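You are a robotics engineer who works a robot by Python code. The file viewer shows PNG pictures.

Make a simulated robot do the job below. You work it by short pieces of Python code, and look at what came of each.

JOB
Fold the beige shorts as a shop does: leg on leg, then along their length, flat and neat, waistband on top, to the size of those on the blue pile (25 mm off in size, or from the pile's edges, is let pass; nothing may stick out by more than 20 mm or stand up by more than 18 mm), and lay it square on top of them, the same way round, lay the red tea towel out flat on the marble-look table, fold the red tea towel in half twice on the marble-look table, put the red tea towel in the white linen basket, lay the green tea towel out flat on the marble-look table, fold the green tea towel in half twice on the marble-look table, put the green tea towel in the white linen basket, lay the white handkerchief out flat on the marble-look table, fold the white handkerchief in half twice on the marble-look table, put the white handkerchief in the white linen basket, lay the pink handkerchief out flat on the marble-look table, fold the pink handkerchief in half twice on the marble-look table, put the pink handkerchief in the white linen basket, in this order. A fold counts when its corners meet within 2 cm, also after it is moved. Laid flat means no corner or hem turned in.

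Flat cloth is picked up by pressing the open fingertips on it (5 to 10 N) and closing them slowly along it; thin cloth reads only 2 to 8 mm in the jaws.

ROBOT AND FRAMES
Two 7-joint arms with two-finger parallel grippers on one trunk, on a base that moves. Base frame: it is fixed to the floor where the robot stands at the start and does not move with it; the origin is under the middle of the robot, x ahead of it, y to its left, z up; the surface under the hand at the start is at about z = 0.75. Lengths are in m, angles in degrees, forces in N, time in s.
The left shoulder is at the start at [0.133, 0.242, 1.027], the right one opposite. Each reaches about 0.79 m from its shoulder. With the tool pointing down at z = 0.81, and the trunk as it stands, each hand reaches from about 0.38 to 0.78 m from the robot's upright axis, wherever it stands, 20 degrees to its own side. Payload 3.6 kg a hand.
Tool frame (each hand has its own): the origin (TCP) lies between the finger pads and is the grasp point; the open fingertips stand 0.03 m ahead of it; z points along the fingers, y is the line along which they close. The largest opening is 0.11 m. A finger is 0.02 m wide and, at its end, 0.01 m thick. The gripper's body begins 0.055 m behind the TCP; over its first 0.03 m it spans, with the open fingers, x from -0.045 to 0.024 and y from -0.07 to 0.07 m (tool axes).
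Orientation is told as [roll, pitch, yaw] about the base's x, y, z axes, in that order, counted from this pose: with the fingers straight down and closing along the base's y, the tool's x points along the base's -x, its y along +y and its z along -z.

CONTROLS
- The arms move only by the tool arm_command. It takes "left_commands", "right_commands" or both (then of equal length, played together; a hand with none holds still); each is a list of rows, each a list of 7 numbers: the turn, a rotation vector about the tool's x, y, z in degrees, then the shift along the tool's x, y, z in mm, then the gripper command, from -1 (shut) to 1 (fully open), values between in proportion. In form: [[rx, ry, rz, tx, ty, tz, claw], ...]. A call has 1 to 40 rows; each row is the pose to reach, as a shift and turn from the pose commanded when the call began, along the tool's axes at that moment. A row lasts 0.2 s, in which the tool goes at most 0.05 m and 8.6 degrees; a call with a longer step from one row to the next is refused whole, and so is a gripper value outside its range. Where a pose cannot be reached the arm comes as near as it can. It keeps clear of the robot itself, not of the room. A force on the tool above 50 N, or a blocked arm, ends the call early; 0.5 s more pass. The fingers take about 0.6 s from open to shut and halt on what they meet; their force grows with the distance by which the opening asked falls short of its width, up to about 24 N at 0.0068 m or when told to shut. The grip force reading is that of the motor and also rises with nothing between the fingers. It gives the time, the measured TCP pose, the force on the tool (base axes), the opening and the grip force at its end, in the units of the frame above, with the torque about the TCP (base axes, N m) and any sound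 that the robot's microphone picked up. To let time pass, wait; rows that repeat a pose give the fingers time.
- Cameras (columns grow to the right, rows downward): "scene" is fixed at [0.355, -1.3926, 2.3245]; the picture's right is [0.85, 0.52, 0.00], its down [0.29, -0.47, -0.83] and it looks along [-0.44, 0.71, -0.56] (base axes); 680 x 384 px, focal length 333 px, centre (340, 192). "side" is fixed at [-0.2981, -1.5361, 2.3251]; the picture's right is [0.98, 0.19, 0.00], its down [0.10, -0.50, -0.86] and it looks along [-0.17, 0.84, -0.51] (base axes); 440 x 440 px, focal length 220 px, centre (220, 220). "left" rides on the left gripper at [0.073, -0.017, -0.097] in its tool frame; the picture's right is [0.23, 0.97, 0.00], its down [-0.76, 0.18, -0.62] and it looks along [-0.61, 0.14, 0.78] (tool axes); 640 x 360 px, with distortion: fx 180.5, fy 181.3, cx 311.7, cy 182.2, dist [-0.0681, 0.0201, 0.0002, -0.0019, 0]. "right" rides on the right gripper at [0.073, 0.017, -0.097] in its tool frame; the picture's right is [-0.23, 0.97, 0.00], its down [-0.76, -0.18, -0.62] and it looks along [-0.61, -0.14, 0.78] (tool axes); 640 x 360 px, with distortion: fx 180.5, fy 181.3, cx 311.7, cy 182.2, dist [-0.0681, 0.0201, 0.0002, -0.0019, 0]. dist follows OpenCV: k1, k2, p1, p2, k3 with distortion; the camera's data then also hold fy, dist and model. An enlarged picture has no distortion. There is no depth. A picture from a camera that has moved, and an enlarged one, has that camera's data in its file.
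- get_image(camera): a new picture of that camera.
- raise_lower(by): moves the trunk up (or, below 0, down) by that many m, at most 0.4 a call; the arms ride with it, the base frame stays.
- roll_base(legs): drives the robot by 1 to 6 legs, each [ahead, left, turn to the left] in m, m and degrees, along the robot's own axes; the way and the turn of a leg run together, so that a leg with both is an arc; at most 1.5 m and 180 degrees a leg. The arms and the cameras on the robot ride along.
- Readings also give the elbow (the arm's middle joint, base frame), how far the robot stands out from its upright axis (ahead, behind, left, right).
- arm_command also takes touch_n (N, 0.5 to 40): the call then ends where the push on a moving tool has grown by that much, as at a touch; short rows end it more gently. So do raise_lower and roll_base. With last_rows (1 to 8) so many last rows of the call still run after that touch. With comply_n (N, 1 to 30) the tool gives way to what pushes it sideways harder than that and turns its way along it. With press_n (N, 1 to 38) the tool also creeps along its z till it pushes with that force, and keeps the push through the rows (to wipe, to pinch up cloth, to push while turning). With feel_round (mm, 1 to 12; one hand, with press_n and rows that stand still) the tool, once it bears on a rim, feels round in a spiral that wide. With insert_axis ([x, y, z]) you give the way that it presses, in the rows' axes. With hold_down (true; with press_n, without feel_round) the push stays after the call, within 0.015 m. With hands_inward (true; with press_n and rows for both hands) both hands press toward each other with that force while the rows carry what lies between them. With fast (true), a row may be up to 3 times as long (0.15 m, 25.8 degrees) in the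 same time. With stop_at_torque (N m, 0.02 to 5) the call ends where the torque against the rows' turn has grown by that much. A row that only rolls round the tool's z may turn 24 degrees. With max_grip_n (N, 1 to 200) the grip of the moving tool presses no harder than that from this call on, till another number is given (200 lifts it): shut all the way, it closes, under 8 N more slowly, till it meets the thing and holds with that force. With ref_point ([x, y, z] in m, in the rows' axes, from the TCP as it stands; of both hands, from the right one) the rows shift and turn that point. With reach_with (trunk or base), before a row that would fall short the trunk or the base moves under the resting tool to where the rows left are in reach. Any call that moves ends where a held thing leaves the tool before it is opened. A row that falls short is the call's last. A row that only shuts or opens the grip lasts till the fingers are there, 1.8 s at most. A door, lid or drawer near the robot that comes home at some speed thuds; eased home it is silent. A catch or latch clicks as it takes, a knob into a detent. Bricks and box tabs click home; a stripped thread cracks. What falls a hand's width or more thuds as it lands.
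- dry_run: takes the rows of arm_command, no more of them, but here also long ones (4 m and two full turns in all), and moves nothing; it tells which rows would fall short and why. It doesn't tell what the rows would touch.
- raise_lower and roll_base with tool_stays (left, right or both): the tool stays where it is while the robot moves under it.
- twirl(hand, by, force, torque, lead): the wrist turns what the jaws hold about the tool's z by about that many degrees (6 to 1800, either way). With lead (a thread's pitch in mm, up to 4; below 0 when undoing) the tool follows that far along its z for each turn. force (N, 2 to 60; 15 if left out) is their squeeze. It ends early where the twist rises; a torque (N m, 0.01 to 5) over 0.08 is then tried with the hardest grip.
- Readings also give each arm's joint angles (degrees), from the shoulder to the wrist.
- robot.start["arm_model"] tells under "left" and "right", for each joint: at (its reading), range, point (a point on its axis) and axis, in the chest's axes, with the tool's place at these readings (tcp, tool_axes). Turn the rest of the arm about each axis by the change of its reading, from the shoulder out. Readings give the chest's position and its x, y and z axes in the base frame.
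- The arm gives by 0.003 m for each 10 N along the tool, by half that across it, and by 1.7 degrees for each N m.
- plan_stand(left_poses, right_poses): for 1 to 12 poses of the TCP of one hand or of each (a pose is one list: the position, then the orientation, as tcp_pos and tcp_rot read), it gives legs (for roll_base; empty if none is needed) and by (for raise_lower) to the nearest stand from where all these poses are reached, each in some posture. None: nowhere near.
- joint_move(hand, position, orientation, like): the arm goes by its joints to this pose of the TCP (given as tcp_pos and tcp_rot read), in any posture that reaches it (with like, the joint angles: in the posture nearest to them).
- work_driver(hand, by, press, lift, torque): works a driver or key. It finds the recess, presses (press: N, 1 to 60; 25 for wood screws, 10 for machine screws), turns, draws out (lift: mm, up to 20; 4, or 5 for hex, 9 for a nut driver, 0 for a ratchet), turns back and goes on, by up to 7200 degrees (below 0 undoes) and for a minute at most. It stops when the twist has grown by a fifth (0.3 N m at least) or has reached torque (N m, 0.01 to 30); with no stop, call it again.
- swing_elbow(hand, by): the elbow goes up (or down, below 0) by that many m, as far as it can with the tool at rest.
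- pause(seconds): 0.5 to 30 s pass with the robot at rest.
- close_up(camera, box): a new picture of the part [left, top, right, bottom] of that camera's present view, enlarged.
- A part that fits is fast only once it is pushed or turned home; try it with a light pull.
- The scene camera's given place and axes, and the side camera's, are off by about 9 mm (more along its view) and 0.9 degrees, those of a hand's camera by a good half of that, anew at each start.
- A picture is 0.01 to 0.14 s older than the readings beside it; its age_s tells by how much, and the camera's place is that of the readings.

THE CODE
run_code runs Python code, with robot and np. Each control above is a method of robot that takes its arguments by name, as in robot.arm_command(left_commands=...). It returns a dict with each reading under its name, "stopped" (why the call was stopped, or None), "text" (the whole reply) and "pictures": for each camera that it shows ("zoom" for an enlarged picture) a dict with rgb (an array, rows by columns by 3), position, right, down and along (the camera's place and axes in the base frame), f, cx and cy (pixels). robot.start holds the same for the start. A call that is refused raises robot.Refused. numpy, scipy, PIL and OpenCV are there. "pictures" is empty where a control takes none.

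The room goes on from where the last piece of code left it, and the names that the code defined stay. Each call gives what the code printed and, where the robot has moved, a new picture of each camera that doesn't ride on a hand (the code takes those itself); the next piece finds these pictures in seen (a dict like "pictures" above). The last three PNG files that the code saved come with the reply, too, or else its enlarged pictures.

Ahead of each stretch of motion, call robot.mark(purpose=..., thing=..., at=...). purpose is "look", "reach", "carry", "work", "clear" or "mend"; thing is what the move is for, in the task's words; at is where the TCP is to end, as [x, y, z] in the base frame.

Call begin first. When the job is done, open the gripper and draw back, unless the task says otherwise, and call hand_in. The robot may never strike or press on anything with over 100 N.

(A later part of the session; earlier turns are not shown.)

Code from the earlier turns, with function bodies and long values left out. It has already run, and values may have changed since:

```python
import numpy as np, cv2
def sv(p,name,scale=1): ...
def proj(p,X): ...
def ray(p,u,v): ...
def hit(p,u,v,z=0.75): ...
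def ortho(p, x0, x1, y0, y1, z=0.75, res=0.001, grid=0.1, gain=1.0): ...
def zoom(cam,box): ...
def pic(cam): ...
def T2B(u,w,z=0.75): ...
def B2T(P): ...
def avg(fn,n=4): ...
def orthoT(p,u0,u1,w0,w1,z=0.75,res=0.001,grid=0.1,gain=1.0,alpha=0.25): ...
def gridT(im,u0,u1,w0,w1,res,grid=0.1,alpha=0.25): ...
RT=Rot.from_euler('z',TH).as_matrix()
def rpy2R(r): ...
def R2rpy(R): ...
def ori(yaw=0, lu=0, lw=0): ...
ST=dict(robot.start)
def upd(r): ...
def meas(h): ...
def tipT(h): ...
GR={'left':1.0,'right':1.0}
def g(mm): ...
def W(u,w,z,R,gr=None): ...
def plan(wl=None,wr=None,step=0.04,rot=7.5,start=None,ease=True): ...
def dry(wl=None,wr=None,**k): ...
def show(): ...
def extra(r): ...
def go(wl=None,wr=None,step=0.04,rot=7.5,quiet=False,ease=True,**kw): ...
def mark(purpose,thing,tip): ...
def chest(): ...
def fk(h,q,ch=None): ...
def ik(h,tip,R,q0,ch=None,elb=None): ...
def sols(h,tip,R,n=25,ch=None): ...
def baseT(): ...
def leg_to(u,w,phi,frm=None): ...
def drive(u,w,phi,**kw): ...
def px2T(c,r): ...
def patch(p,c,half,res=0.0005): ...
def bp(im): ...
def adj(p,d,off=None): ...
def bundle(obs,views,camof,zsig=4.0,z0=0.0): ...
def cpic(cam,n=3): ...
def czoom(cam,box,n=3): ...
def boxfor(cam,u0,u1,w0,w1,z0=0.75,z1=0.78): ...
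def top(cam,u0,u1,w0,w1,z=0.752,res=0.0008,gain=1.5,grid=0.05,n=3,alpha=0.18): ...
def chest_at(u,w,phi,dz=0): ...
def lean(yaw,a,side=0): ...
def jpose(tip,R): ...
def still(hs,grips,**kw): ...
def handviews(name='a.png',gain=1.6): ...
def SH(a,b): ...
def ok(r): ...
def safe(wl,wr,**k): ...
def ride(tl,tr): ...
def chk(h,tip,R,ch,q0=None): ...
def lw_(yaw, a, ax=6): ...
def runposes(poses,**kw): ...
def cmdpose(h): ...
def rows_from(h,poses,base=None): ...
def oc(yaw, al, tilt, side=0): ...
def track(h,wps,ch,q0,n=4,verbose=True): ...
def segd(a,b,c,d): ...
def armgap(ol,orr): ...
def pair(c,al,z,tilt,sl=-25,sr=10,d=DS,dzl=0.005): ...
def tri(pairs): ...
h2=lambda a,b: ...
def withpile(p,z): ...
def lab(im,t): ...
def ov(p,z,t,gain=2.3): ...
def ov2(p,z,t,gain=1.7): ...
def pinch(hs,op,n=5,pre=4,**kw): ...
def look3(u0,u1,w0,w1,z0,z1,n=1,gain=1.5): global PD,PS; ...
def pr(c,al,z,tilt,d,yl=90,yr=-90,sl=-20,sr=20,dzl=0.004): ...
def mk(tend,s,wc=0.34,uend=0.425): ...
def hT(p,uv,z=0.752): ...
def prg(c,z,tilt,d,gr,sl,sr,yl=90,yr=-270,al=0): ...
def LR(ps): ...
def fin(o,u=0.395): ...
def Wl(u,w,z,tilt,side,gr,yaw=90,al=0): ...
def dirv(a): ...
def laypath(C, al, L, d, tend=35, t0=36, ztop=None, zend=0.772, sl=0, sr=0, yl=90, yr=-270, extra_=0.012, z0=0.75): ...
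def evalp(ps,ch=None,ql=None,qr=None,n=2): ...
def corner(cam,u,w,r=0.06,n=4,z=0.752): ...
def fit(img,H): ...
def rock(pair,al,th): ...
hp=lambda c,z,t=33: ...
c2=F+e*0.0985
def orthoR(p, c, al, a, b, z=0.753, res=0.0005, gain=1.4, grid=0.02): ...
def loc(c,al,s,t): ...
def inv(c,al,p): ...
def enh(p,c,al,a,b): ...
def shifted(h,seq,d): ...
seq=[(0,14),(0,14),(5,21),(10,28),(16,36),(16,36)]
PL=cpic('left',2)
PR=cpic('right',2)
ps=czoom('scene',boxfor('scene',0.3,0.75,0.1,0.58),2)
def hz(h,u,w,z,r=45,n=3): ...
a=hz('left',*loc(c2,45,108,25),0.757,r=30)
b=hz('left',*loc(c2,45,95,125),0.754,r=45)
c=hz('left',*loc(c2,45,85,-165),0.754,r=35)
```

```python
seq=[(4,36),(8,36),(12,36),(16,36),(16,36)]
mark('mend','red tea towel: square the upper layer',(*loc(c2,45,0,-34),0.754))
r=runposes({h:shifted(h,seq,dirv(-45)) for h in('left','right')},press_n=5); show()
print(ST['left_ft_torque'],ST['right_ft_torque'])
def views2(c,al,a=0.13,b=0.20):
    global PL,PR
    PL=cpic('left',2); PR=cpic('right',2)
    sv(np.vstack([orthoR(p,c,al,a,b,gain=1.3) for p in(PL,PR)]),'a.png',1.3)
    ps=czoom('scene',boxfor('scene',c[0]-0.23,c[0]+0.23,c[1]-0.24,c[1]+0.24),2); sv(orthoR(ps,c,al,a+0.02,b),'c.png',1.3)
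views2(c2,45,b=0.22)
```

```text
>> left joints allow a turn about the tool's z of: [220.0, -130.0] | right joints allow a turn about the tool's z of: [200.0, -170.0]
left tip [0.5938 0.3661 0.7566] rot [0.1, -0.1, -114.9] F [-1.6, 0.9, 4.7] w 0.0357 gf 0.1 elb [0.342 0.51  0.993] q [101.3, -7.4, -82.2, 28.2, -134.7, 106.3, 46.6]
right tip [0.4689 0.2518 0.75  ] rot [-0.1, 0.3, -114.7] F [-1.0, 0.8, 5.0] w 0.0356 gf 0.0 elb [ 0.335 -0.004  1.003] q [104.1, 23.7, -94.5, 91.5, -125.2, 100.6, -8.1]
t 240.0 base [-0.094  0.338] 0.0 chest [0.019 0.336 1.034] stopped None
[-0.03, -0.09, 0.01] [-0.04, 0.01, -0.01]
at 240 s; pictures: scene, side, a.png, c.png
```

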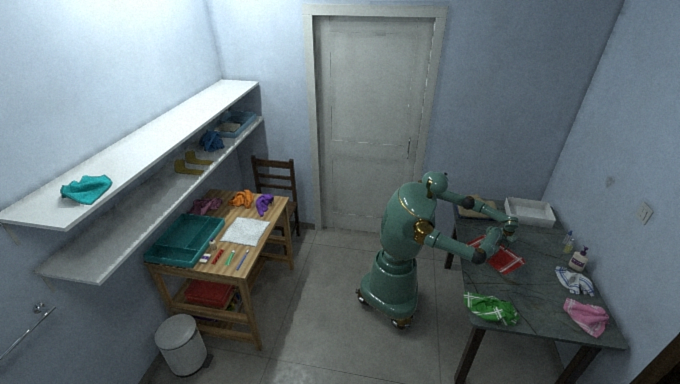

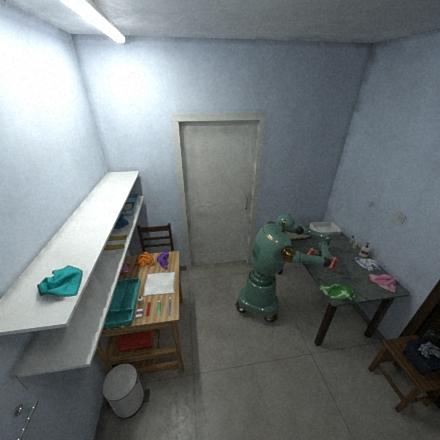

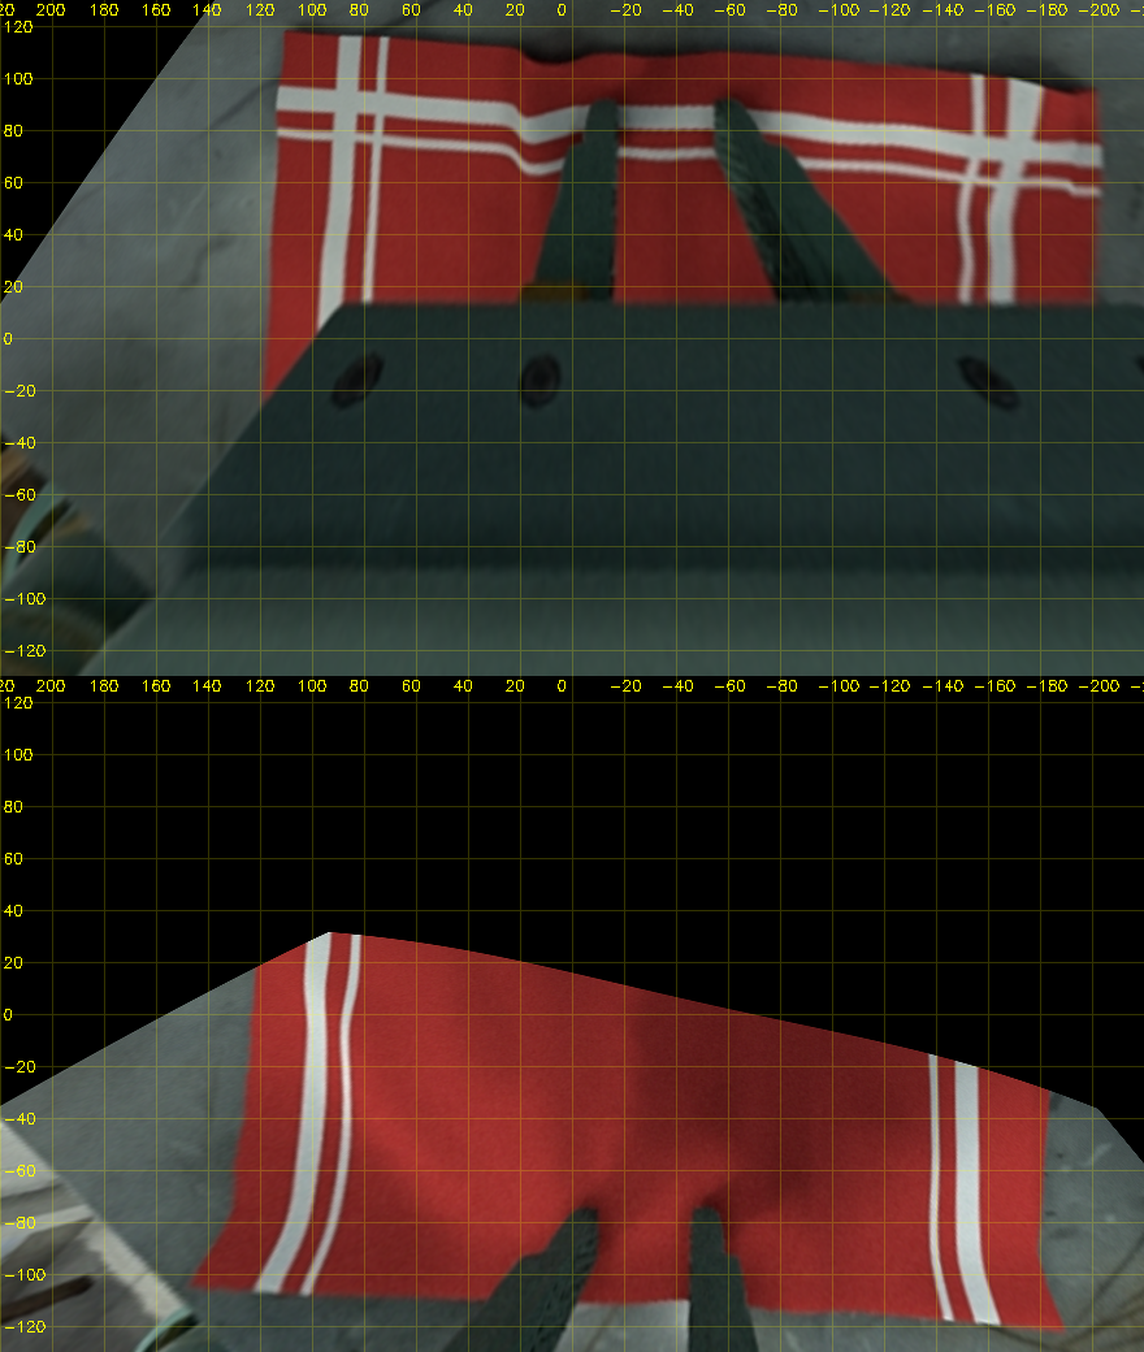

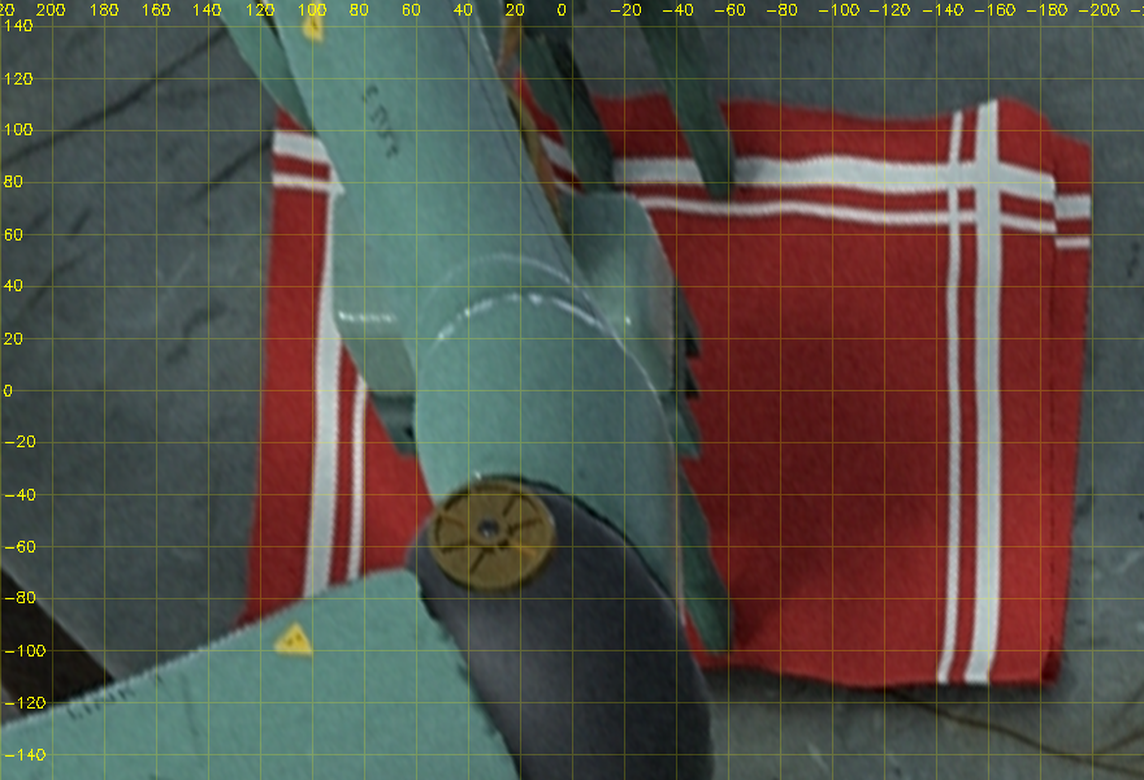

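```python
mark('mend','red tea towel: draw the hump out of the upper layer',(*loc(c2,45,80,-7),0.756))
r=go([Wl(*loc(c2,45,84,-34),0.778,0.6,0,g(44),yaw=270,al=-45),Wl(*loc(c2,45,80,-9),0.778,0.6,0,g(80),yaw=270,al=-45),Wl(*loc(c2,45,80,-7),0.760,0.6,0,g(80),yaw=270,al=-45)],None,step=0.012)
t0=np.array(ST['left_ft_torque']); f0=np.array(ST['left_force']); print(t0,f0)
def loadpos(h,t0,f0,al):
    F_=np.array(ST[h+'_force'])-f0; T_=np.array(ST[h+'_ft_torque'])-t0-np.cross([0,0,-0.03],F_)
    d=RT.T@np.array([-T_[1],T_[0],0])/F_[2]; return np.round(F_,1),'s,t',np.round([d[:2]@dirv(al)*1000,d[:2]@dirv(al+90)*1000])
r=still(['left'],[g(80)]*4,press_n=9); show()
print(loadpos('left',t0,f0,45))
views2(c2,45,b=0.22)
```

```text
>> left joints allow a turn about the tool's z of: [230.0, -120.0]
left tip [0.5691 0.3854 0.7597] rot [0.3, 0.1, -114.9] F [-0.3, 0.2, -0.3] w 0.0797 gf 0.0 elb [0.349 0.575 0.985] q [100.1, 4.8, -82.7, 52.0, -135.8, 109.1, 56.6]
right tip [0.4693 0.2515 0.75  ] rot [-0.1, 0.3, -114.7] F [-1.0, 0.5, 5.1] w 0.0356 gf 0.0 elb [ 0.335 -0.004  1.003] q [104.2, 23.7, -94.5, 91.5, -125.2, 100.7, -8.2]
t 241.8 base [-0.094  0.338] 0.0 chest [0.02  0.336 1.034] stopped None
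[-0.03 -0.05  0.01] [-0.3  0.2 -0.3]
  >> left_mean force: [-0.46, 1.15, 6.51] | right_mean force: [-0.36, 0.47, 4.87] | left joints allow a turn about the tool's z of: [230.0, -120.0]
left tip [0.5694 0.3851 0.7568] rot [0.7, 0.3, -114.9] F [-0.9, 1.6, 9.1] w 0.0797 gf 0.0 elb [0.349 0.575 0.983] q [99.7, 4.9, -82.6, 52.1, -136.0, 108.3, 57.1]
right tip [0.4693 0.2515 0.75  ] rot [0.0, 0.4, -114.7] F [-0.2, 0.4, 5.4] w 0.0356 gf 0.1 elb [ 0.335 -0.004  1.003] q [104.1, 23.7, -94.5, 91.5, -125.3, 100.6, -8.2]
t 242.9 base [-0.094  0.338] 0.0 chest [0.019 0.336 1.034] stopped None
(array([-0.6,  1.4,  9.4]), 's,t', array([  8., -15.]))
at 243 s; pictures: scene, side, a.png, c.png
```

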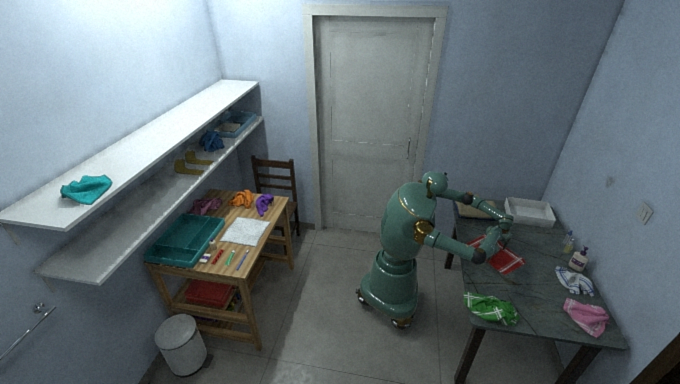

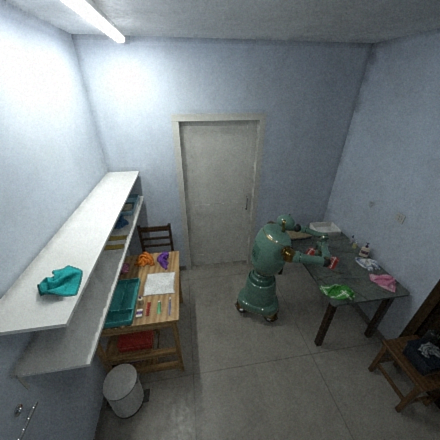

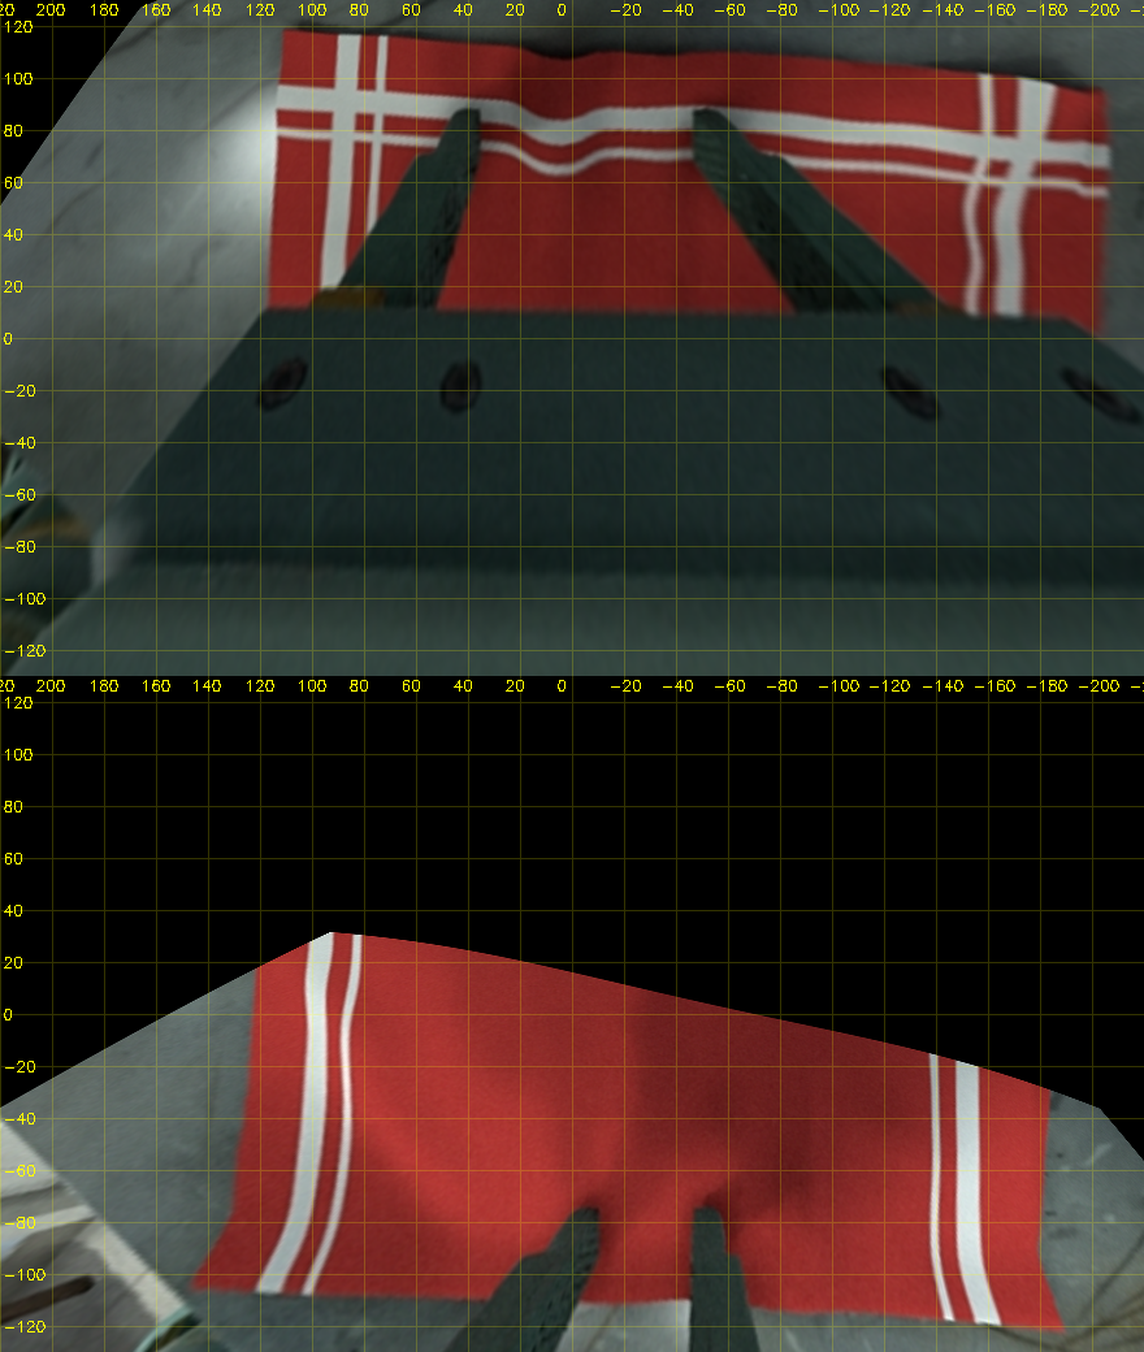

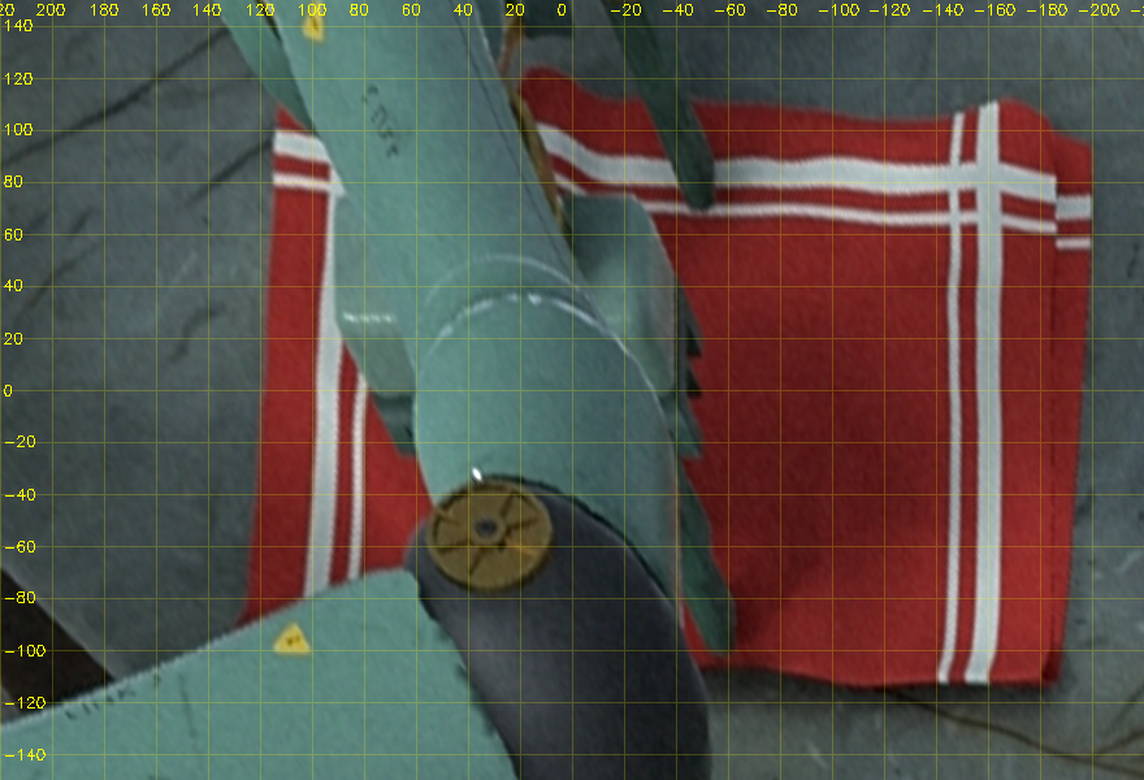

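```python
r=upd(robot.arm_command(left_commands=[[0,0,0,0,float(y),0,g(op)] for y,op in (np.array([(2,84),(4,88),(6,92),(6,92),(6,92)])*[np.sign((meas('left')[1][:,1])@(RT@np.r_[dirv(-45),0])),1])],press_n=9)); GR['left']=g(92); show()
print(loadpos('left',t0,f0,45))
views2(c2,45,b=0.22)
```

```text
left tip [0.5728 0.3813 0.7566] rot [0.7, 0.0, -115.2] F [-2.6, 1.1, 8.9] w 0.0916 gf 0.1 elb [0.348 0.568 0.984] q [99.9, 3.4, -82.6, 49.3, -135.5, 108.0, 55.5]
right tip [0.4692 0.2515 0.75  ] rot [0.0, 0.4, -114.7] F [0.2, 0.6, 4.5] w 0.0356 gf 0.0 elb [ 0.335 -0.004  1.003] q [104.1, 23.7, -94.5, 91.5, -125.3, 100.6, -8.2]
t 244.1 base [-0.094  0.338] 0.0 chest [0.019 0.336 1.034] stopped None
(array([-2.3,  0.9,  9.2]), 's,t', array([  6., -10.]))
at 244 s; pictures: scene, side, a.png, c.png
```

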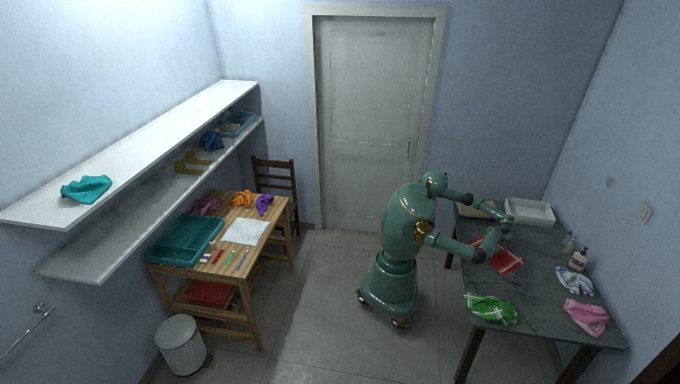

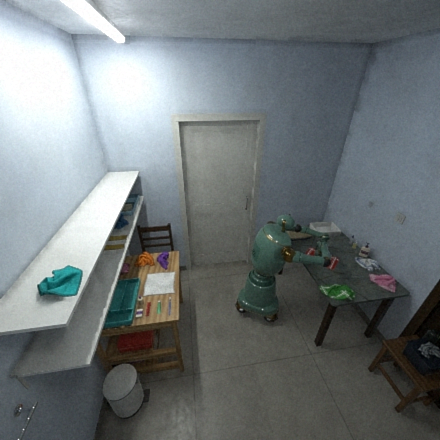

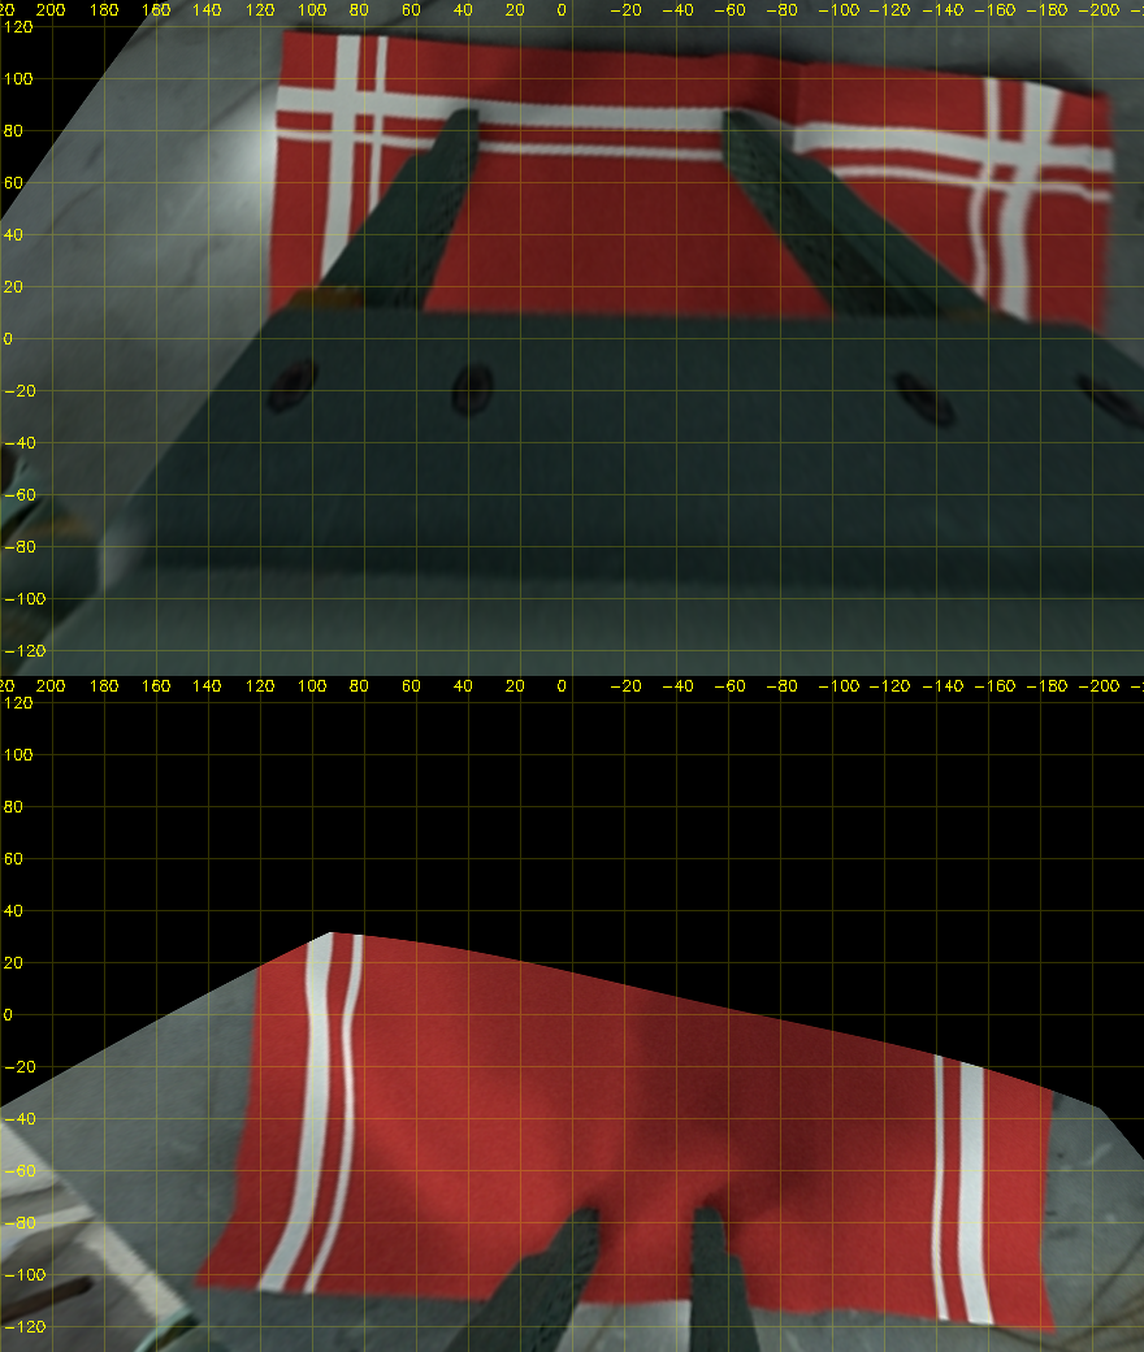

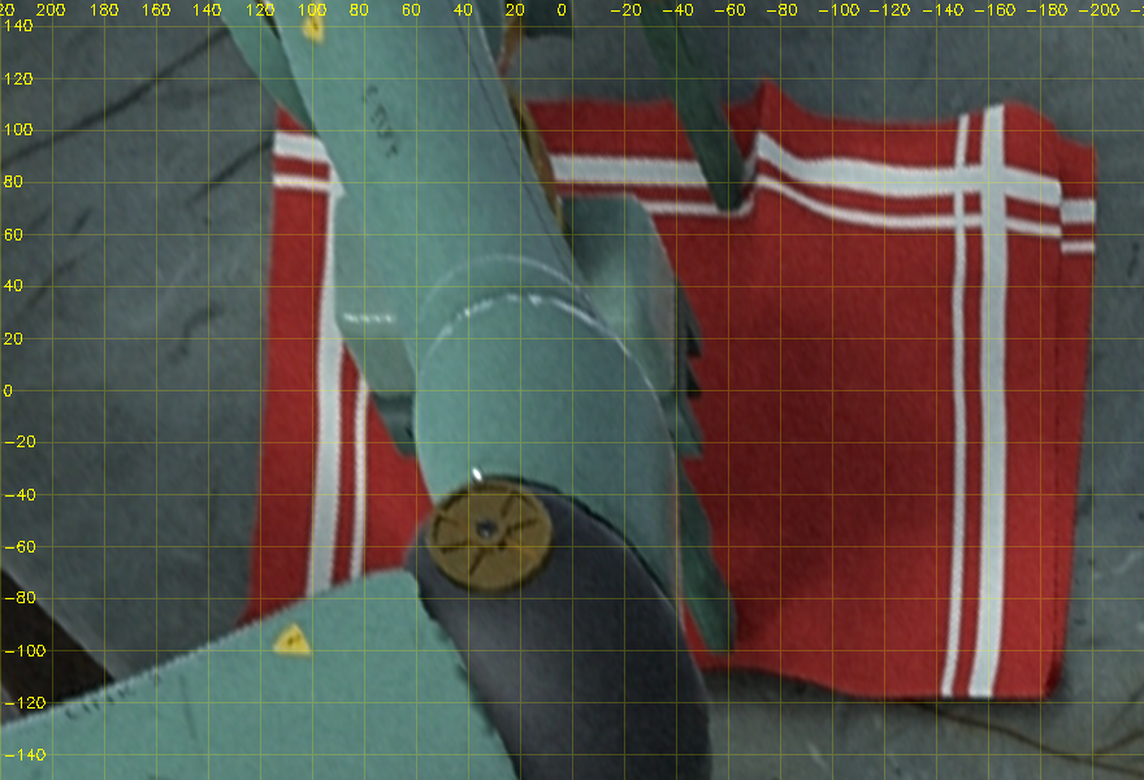

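```python
a=hz('left',*loc(c2,45,105,-80),0.757,r=30)
sv(np.clip(a['rgb']*2.4,0,255),'a.png',1.5)
sv(np.clip(np.hstack([fit(corner(cam,*loc(c2,45,90,-85))['rgb'],450) for cam in('scene','side')])*1.6,0,255),'b.png',1)
```

```text
at 244 s; pictures: a.png, b.png
```

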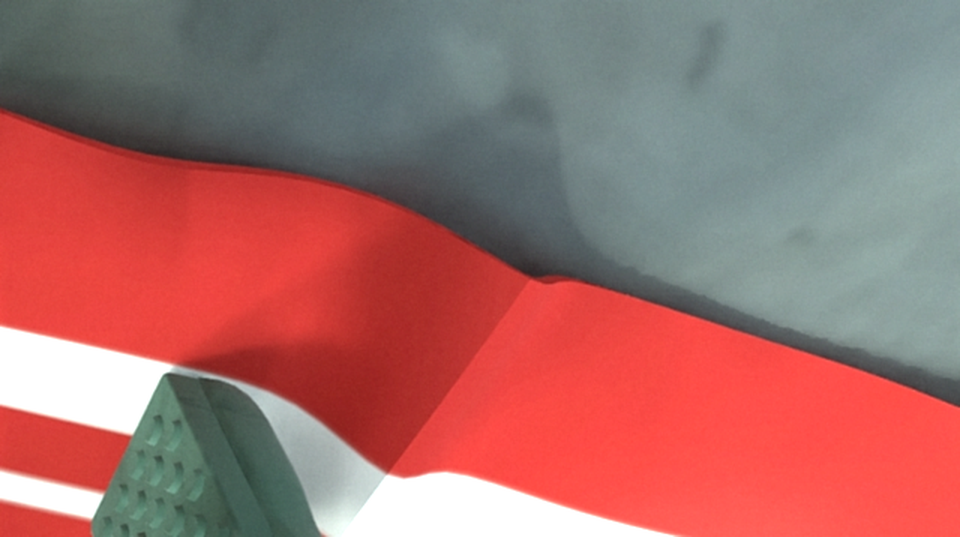

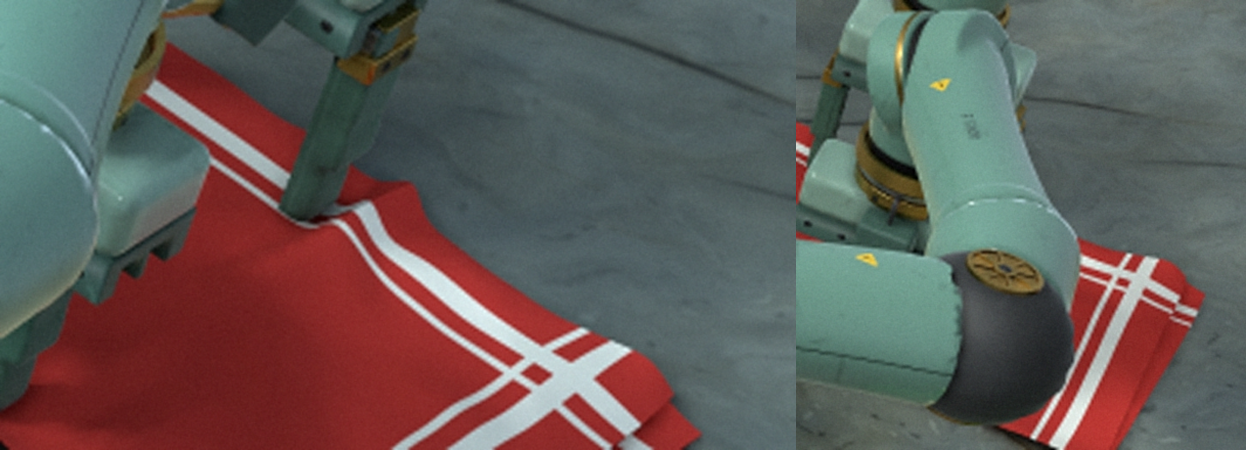

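```python
def yrows(h,seq,d):
    sg=np.sign(meas(h)[1][:,1]@(RT@np.r_[d,0])); return [[0,0,0,0,float(sg*y),0,float(g(op) if op>0 else -1)] for y,op in seq]
def ymove(seqs,d,**kw):
    r=upd(robot.arm_command(**{h+'_commands':yrows(h,s,d) for h,s in seqs.items()},**kw))
    for h,s in seqs.items(): GR[h]=float(g(s[-1][1]) if s[-1][1]>0 else -1)
    if r['stopped']: print('STOP',r['stopped'])
    return r
mark('mend','red tea towel: pinch the second fold line anew',(*loc(c2,45,0,-30),0.754))
ymove({'left':[(y,92) for y in(5,12,19,24)],'right':[(y,36) for y in(5,12,19,24)]},dirv(135),press_n=6)
r=go([Wl(*loc(c2,45,81,11),0.768,0.4,0,g(90),yaw=270,al=-45),Wl(*loc(c2,45,84,-17),0.768,0.3,0,g(37),yaw=270,al=-45),Wl(*loc(c2,45,84,-18),0.7585,0.3,0,g(36),yaw=270,al=-45)],None,step=0.01)
views2(c2,45,b=0.22)
```

```text
>> left joints allow a turn about the tool's z of: [230.0, -130.0]
left tip [0.5791 0.38   0.7576] rot [-0.2, 0.0, -114.8] F [-0.1, 0.4, 0.6] w 0.037 gf 0.0 elb [0.349 0.554 0.989] q [100.8, 1.0, -83.5, 44.3, -134.6, 108.2, 53.5]
right tip [0.4528 0.2676 0.75  ] rot [0.0, 0.3, -114.7] F [0.6, -0.5, 5.6] w 0.0356 gf 0.0 elb [0.337 0.003 1.001] q [103.9, 22.4, -94.3, 94.4, -126.2, 101.2, -4.2]
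t 247.2 base [-0.094  0.338] 0.0 chest [0.02  0.336 1.033] stopped None
at 247 s; pictures: scene, side, a.png, c.png
```

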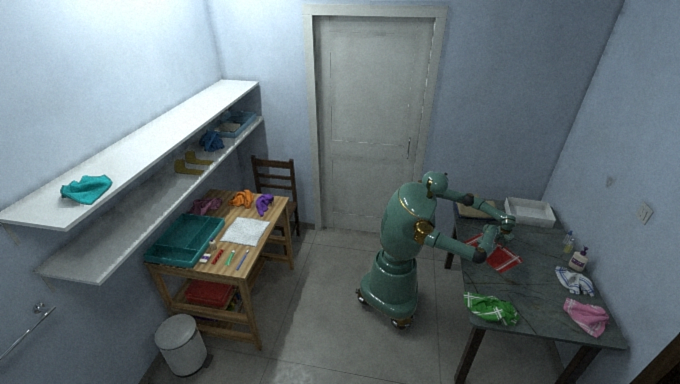

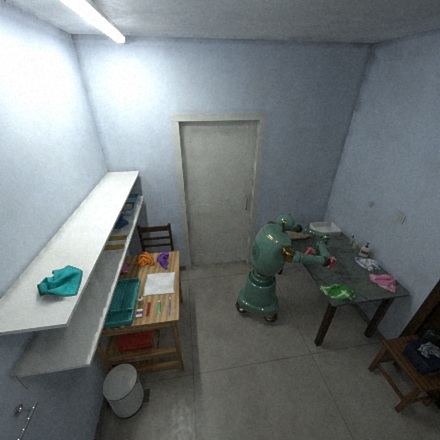

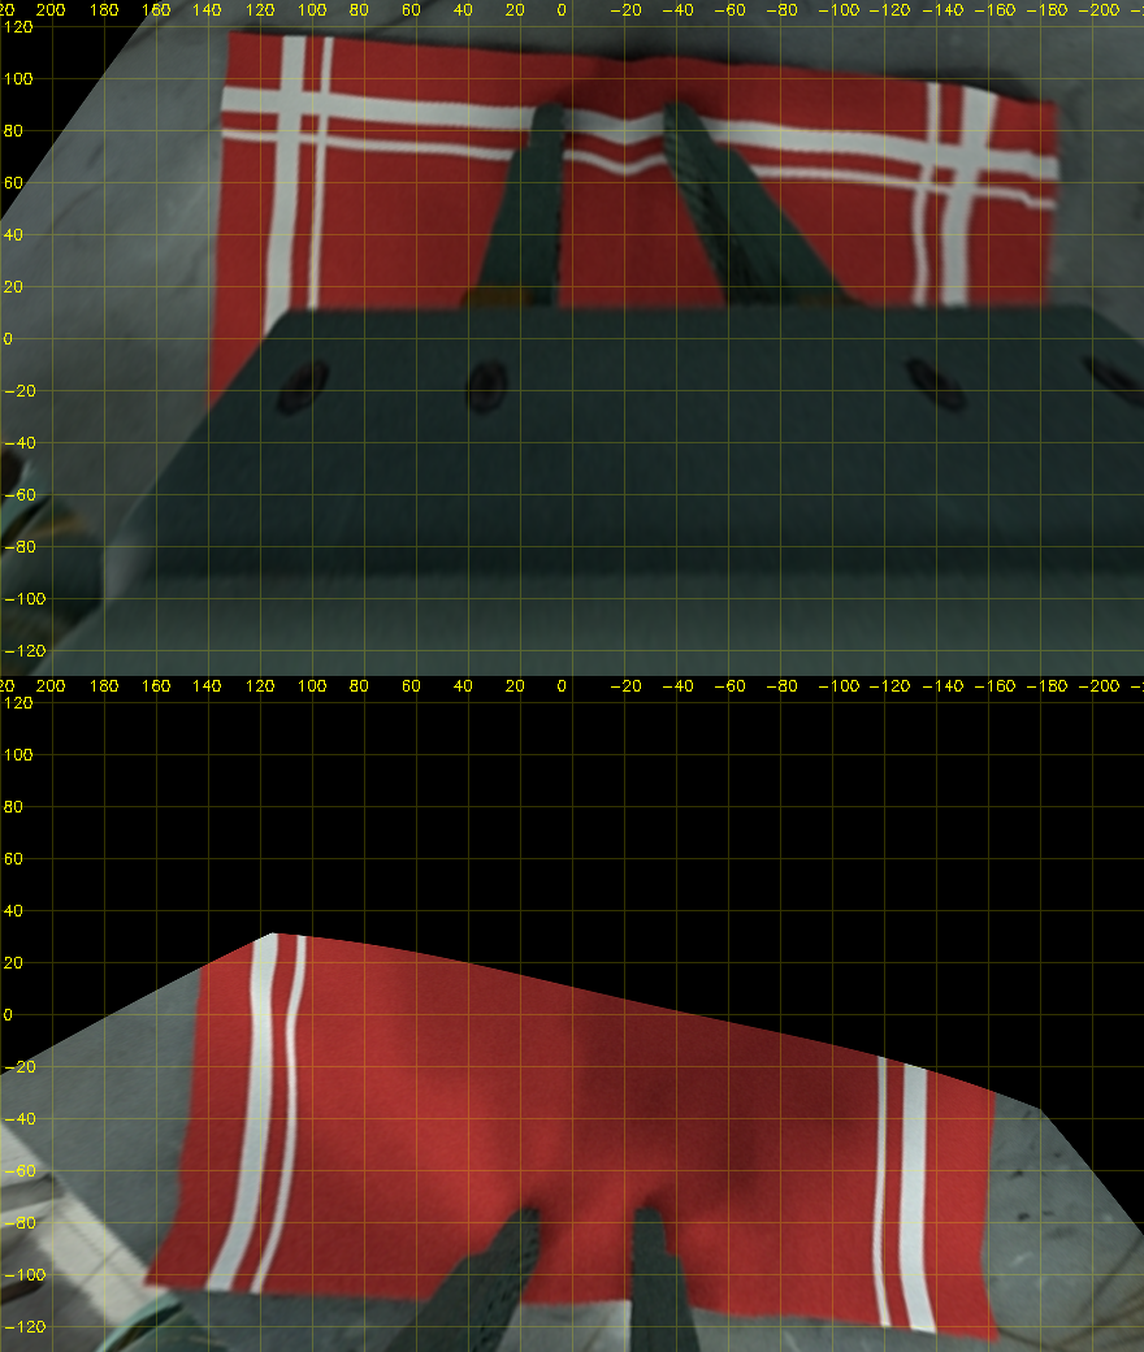

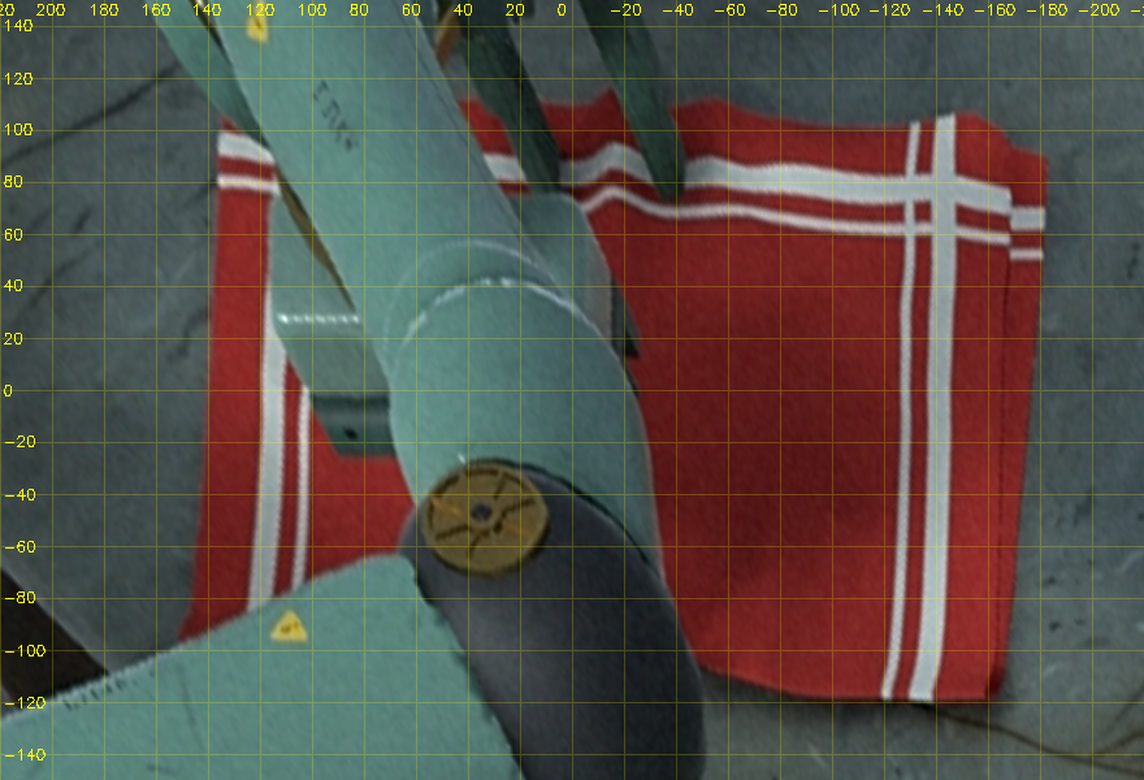

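```python
seq=[(0,36),(0,36),(0,36),(3,30),(6,24),(9,18),(11,14),(11,14),(11,14)]
r=ymove({'left':seq,'right':seq},dirv(-45),press_n=7); show()
print(loadpos('left',t0,f0,45))
views2(c2,45,b=0.22); handviews('b.png')
```

```text
left tip [0.5859 0.3723 0.7572] rot [0.0, 0.0, -114.8] F [-2.3, 0.6, 6.9] w 0.0132 gf 1.6 elb [0.346 0.533 0.991] q [101.1, -2.8, -83.5, 37.2, -134.0, 107.2, 50.8]
right tip [0.4596 0.2617 0.7498] rot [0.0, 0.3, -114.7] F [-1.7, 1.5, 7.0] w 0.0139 gf 1.3 elb [0.336 0.    1.002] q [104.0, 22.8, -94.4, 93.0, -125.7, 100.9, -5.9]
t 249.3 base [-0.094  0.338] 0.0 chest [0.019 0.336 1.034] stopped None
(array([-2. ,  0.4,  7.2]), 's,t', array([-3., -0.]))
at 249 s; pictures: scene, side, a.png, c.png, b.png
```

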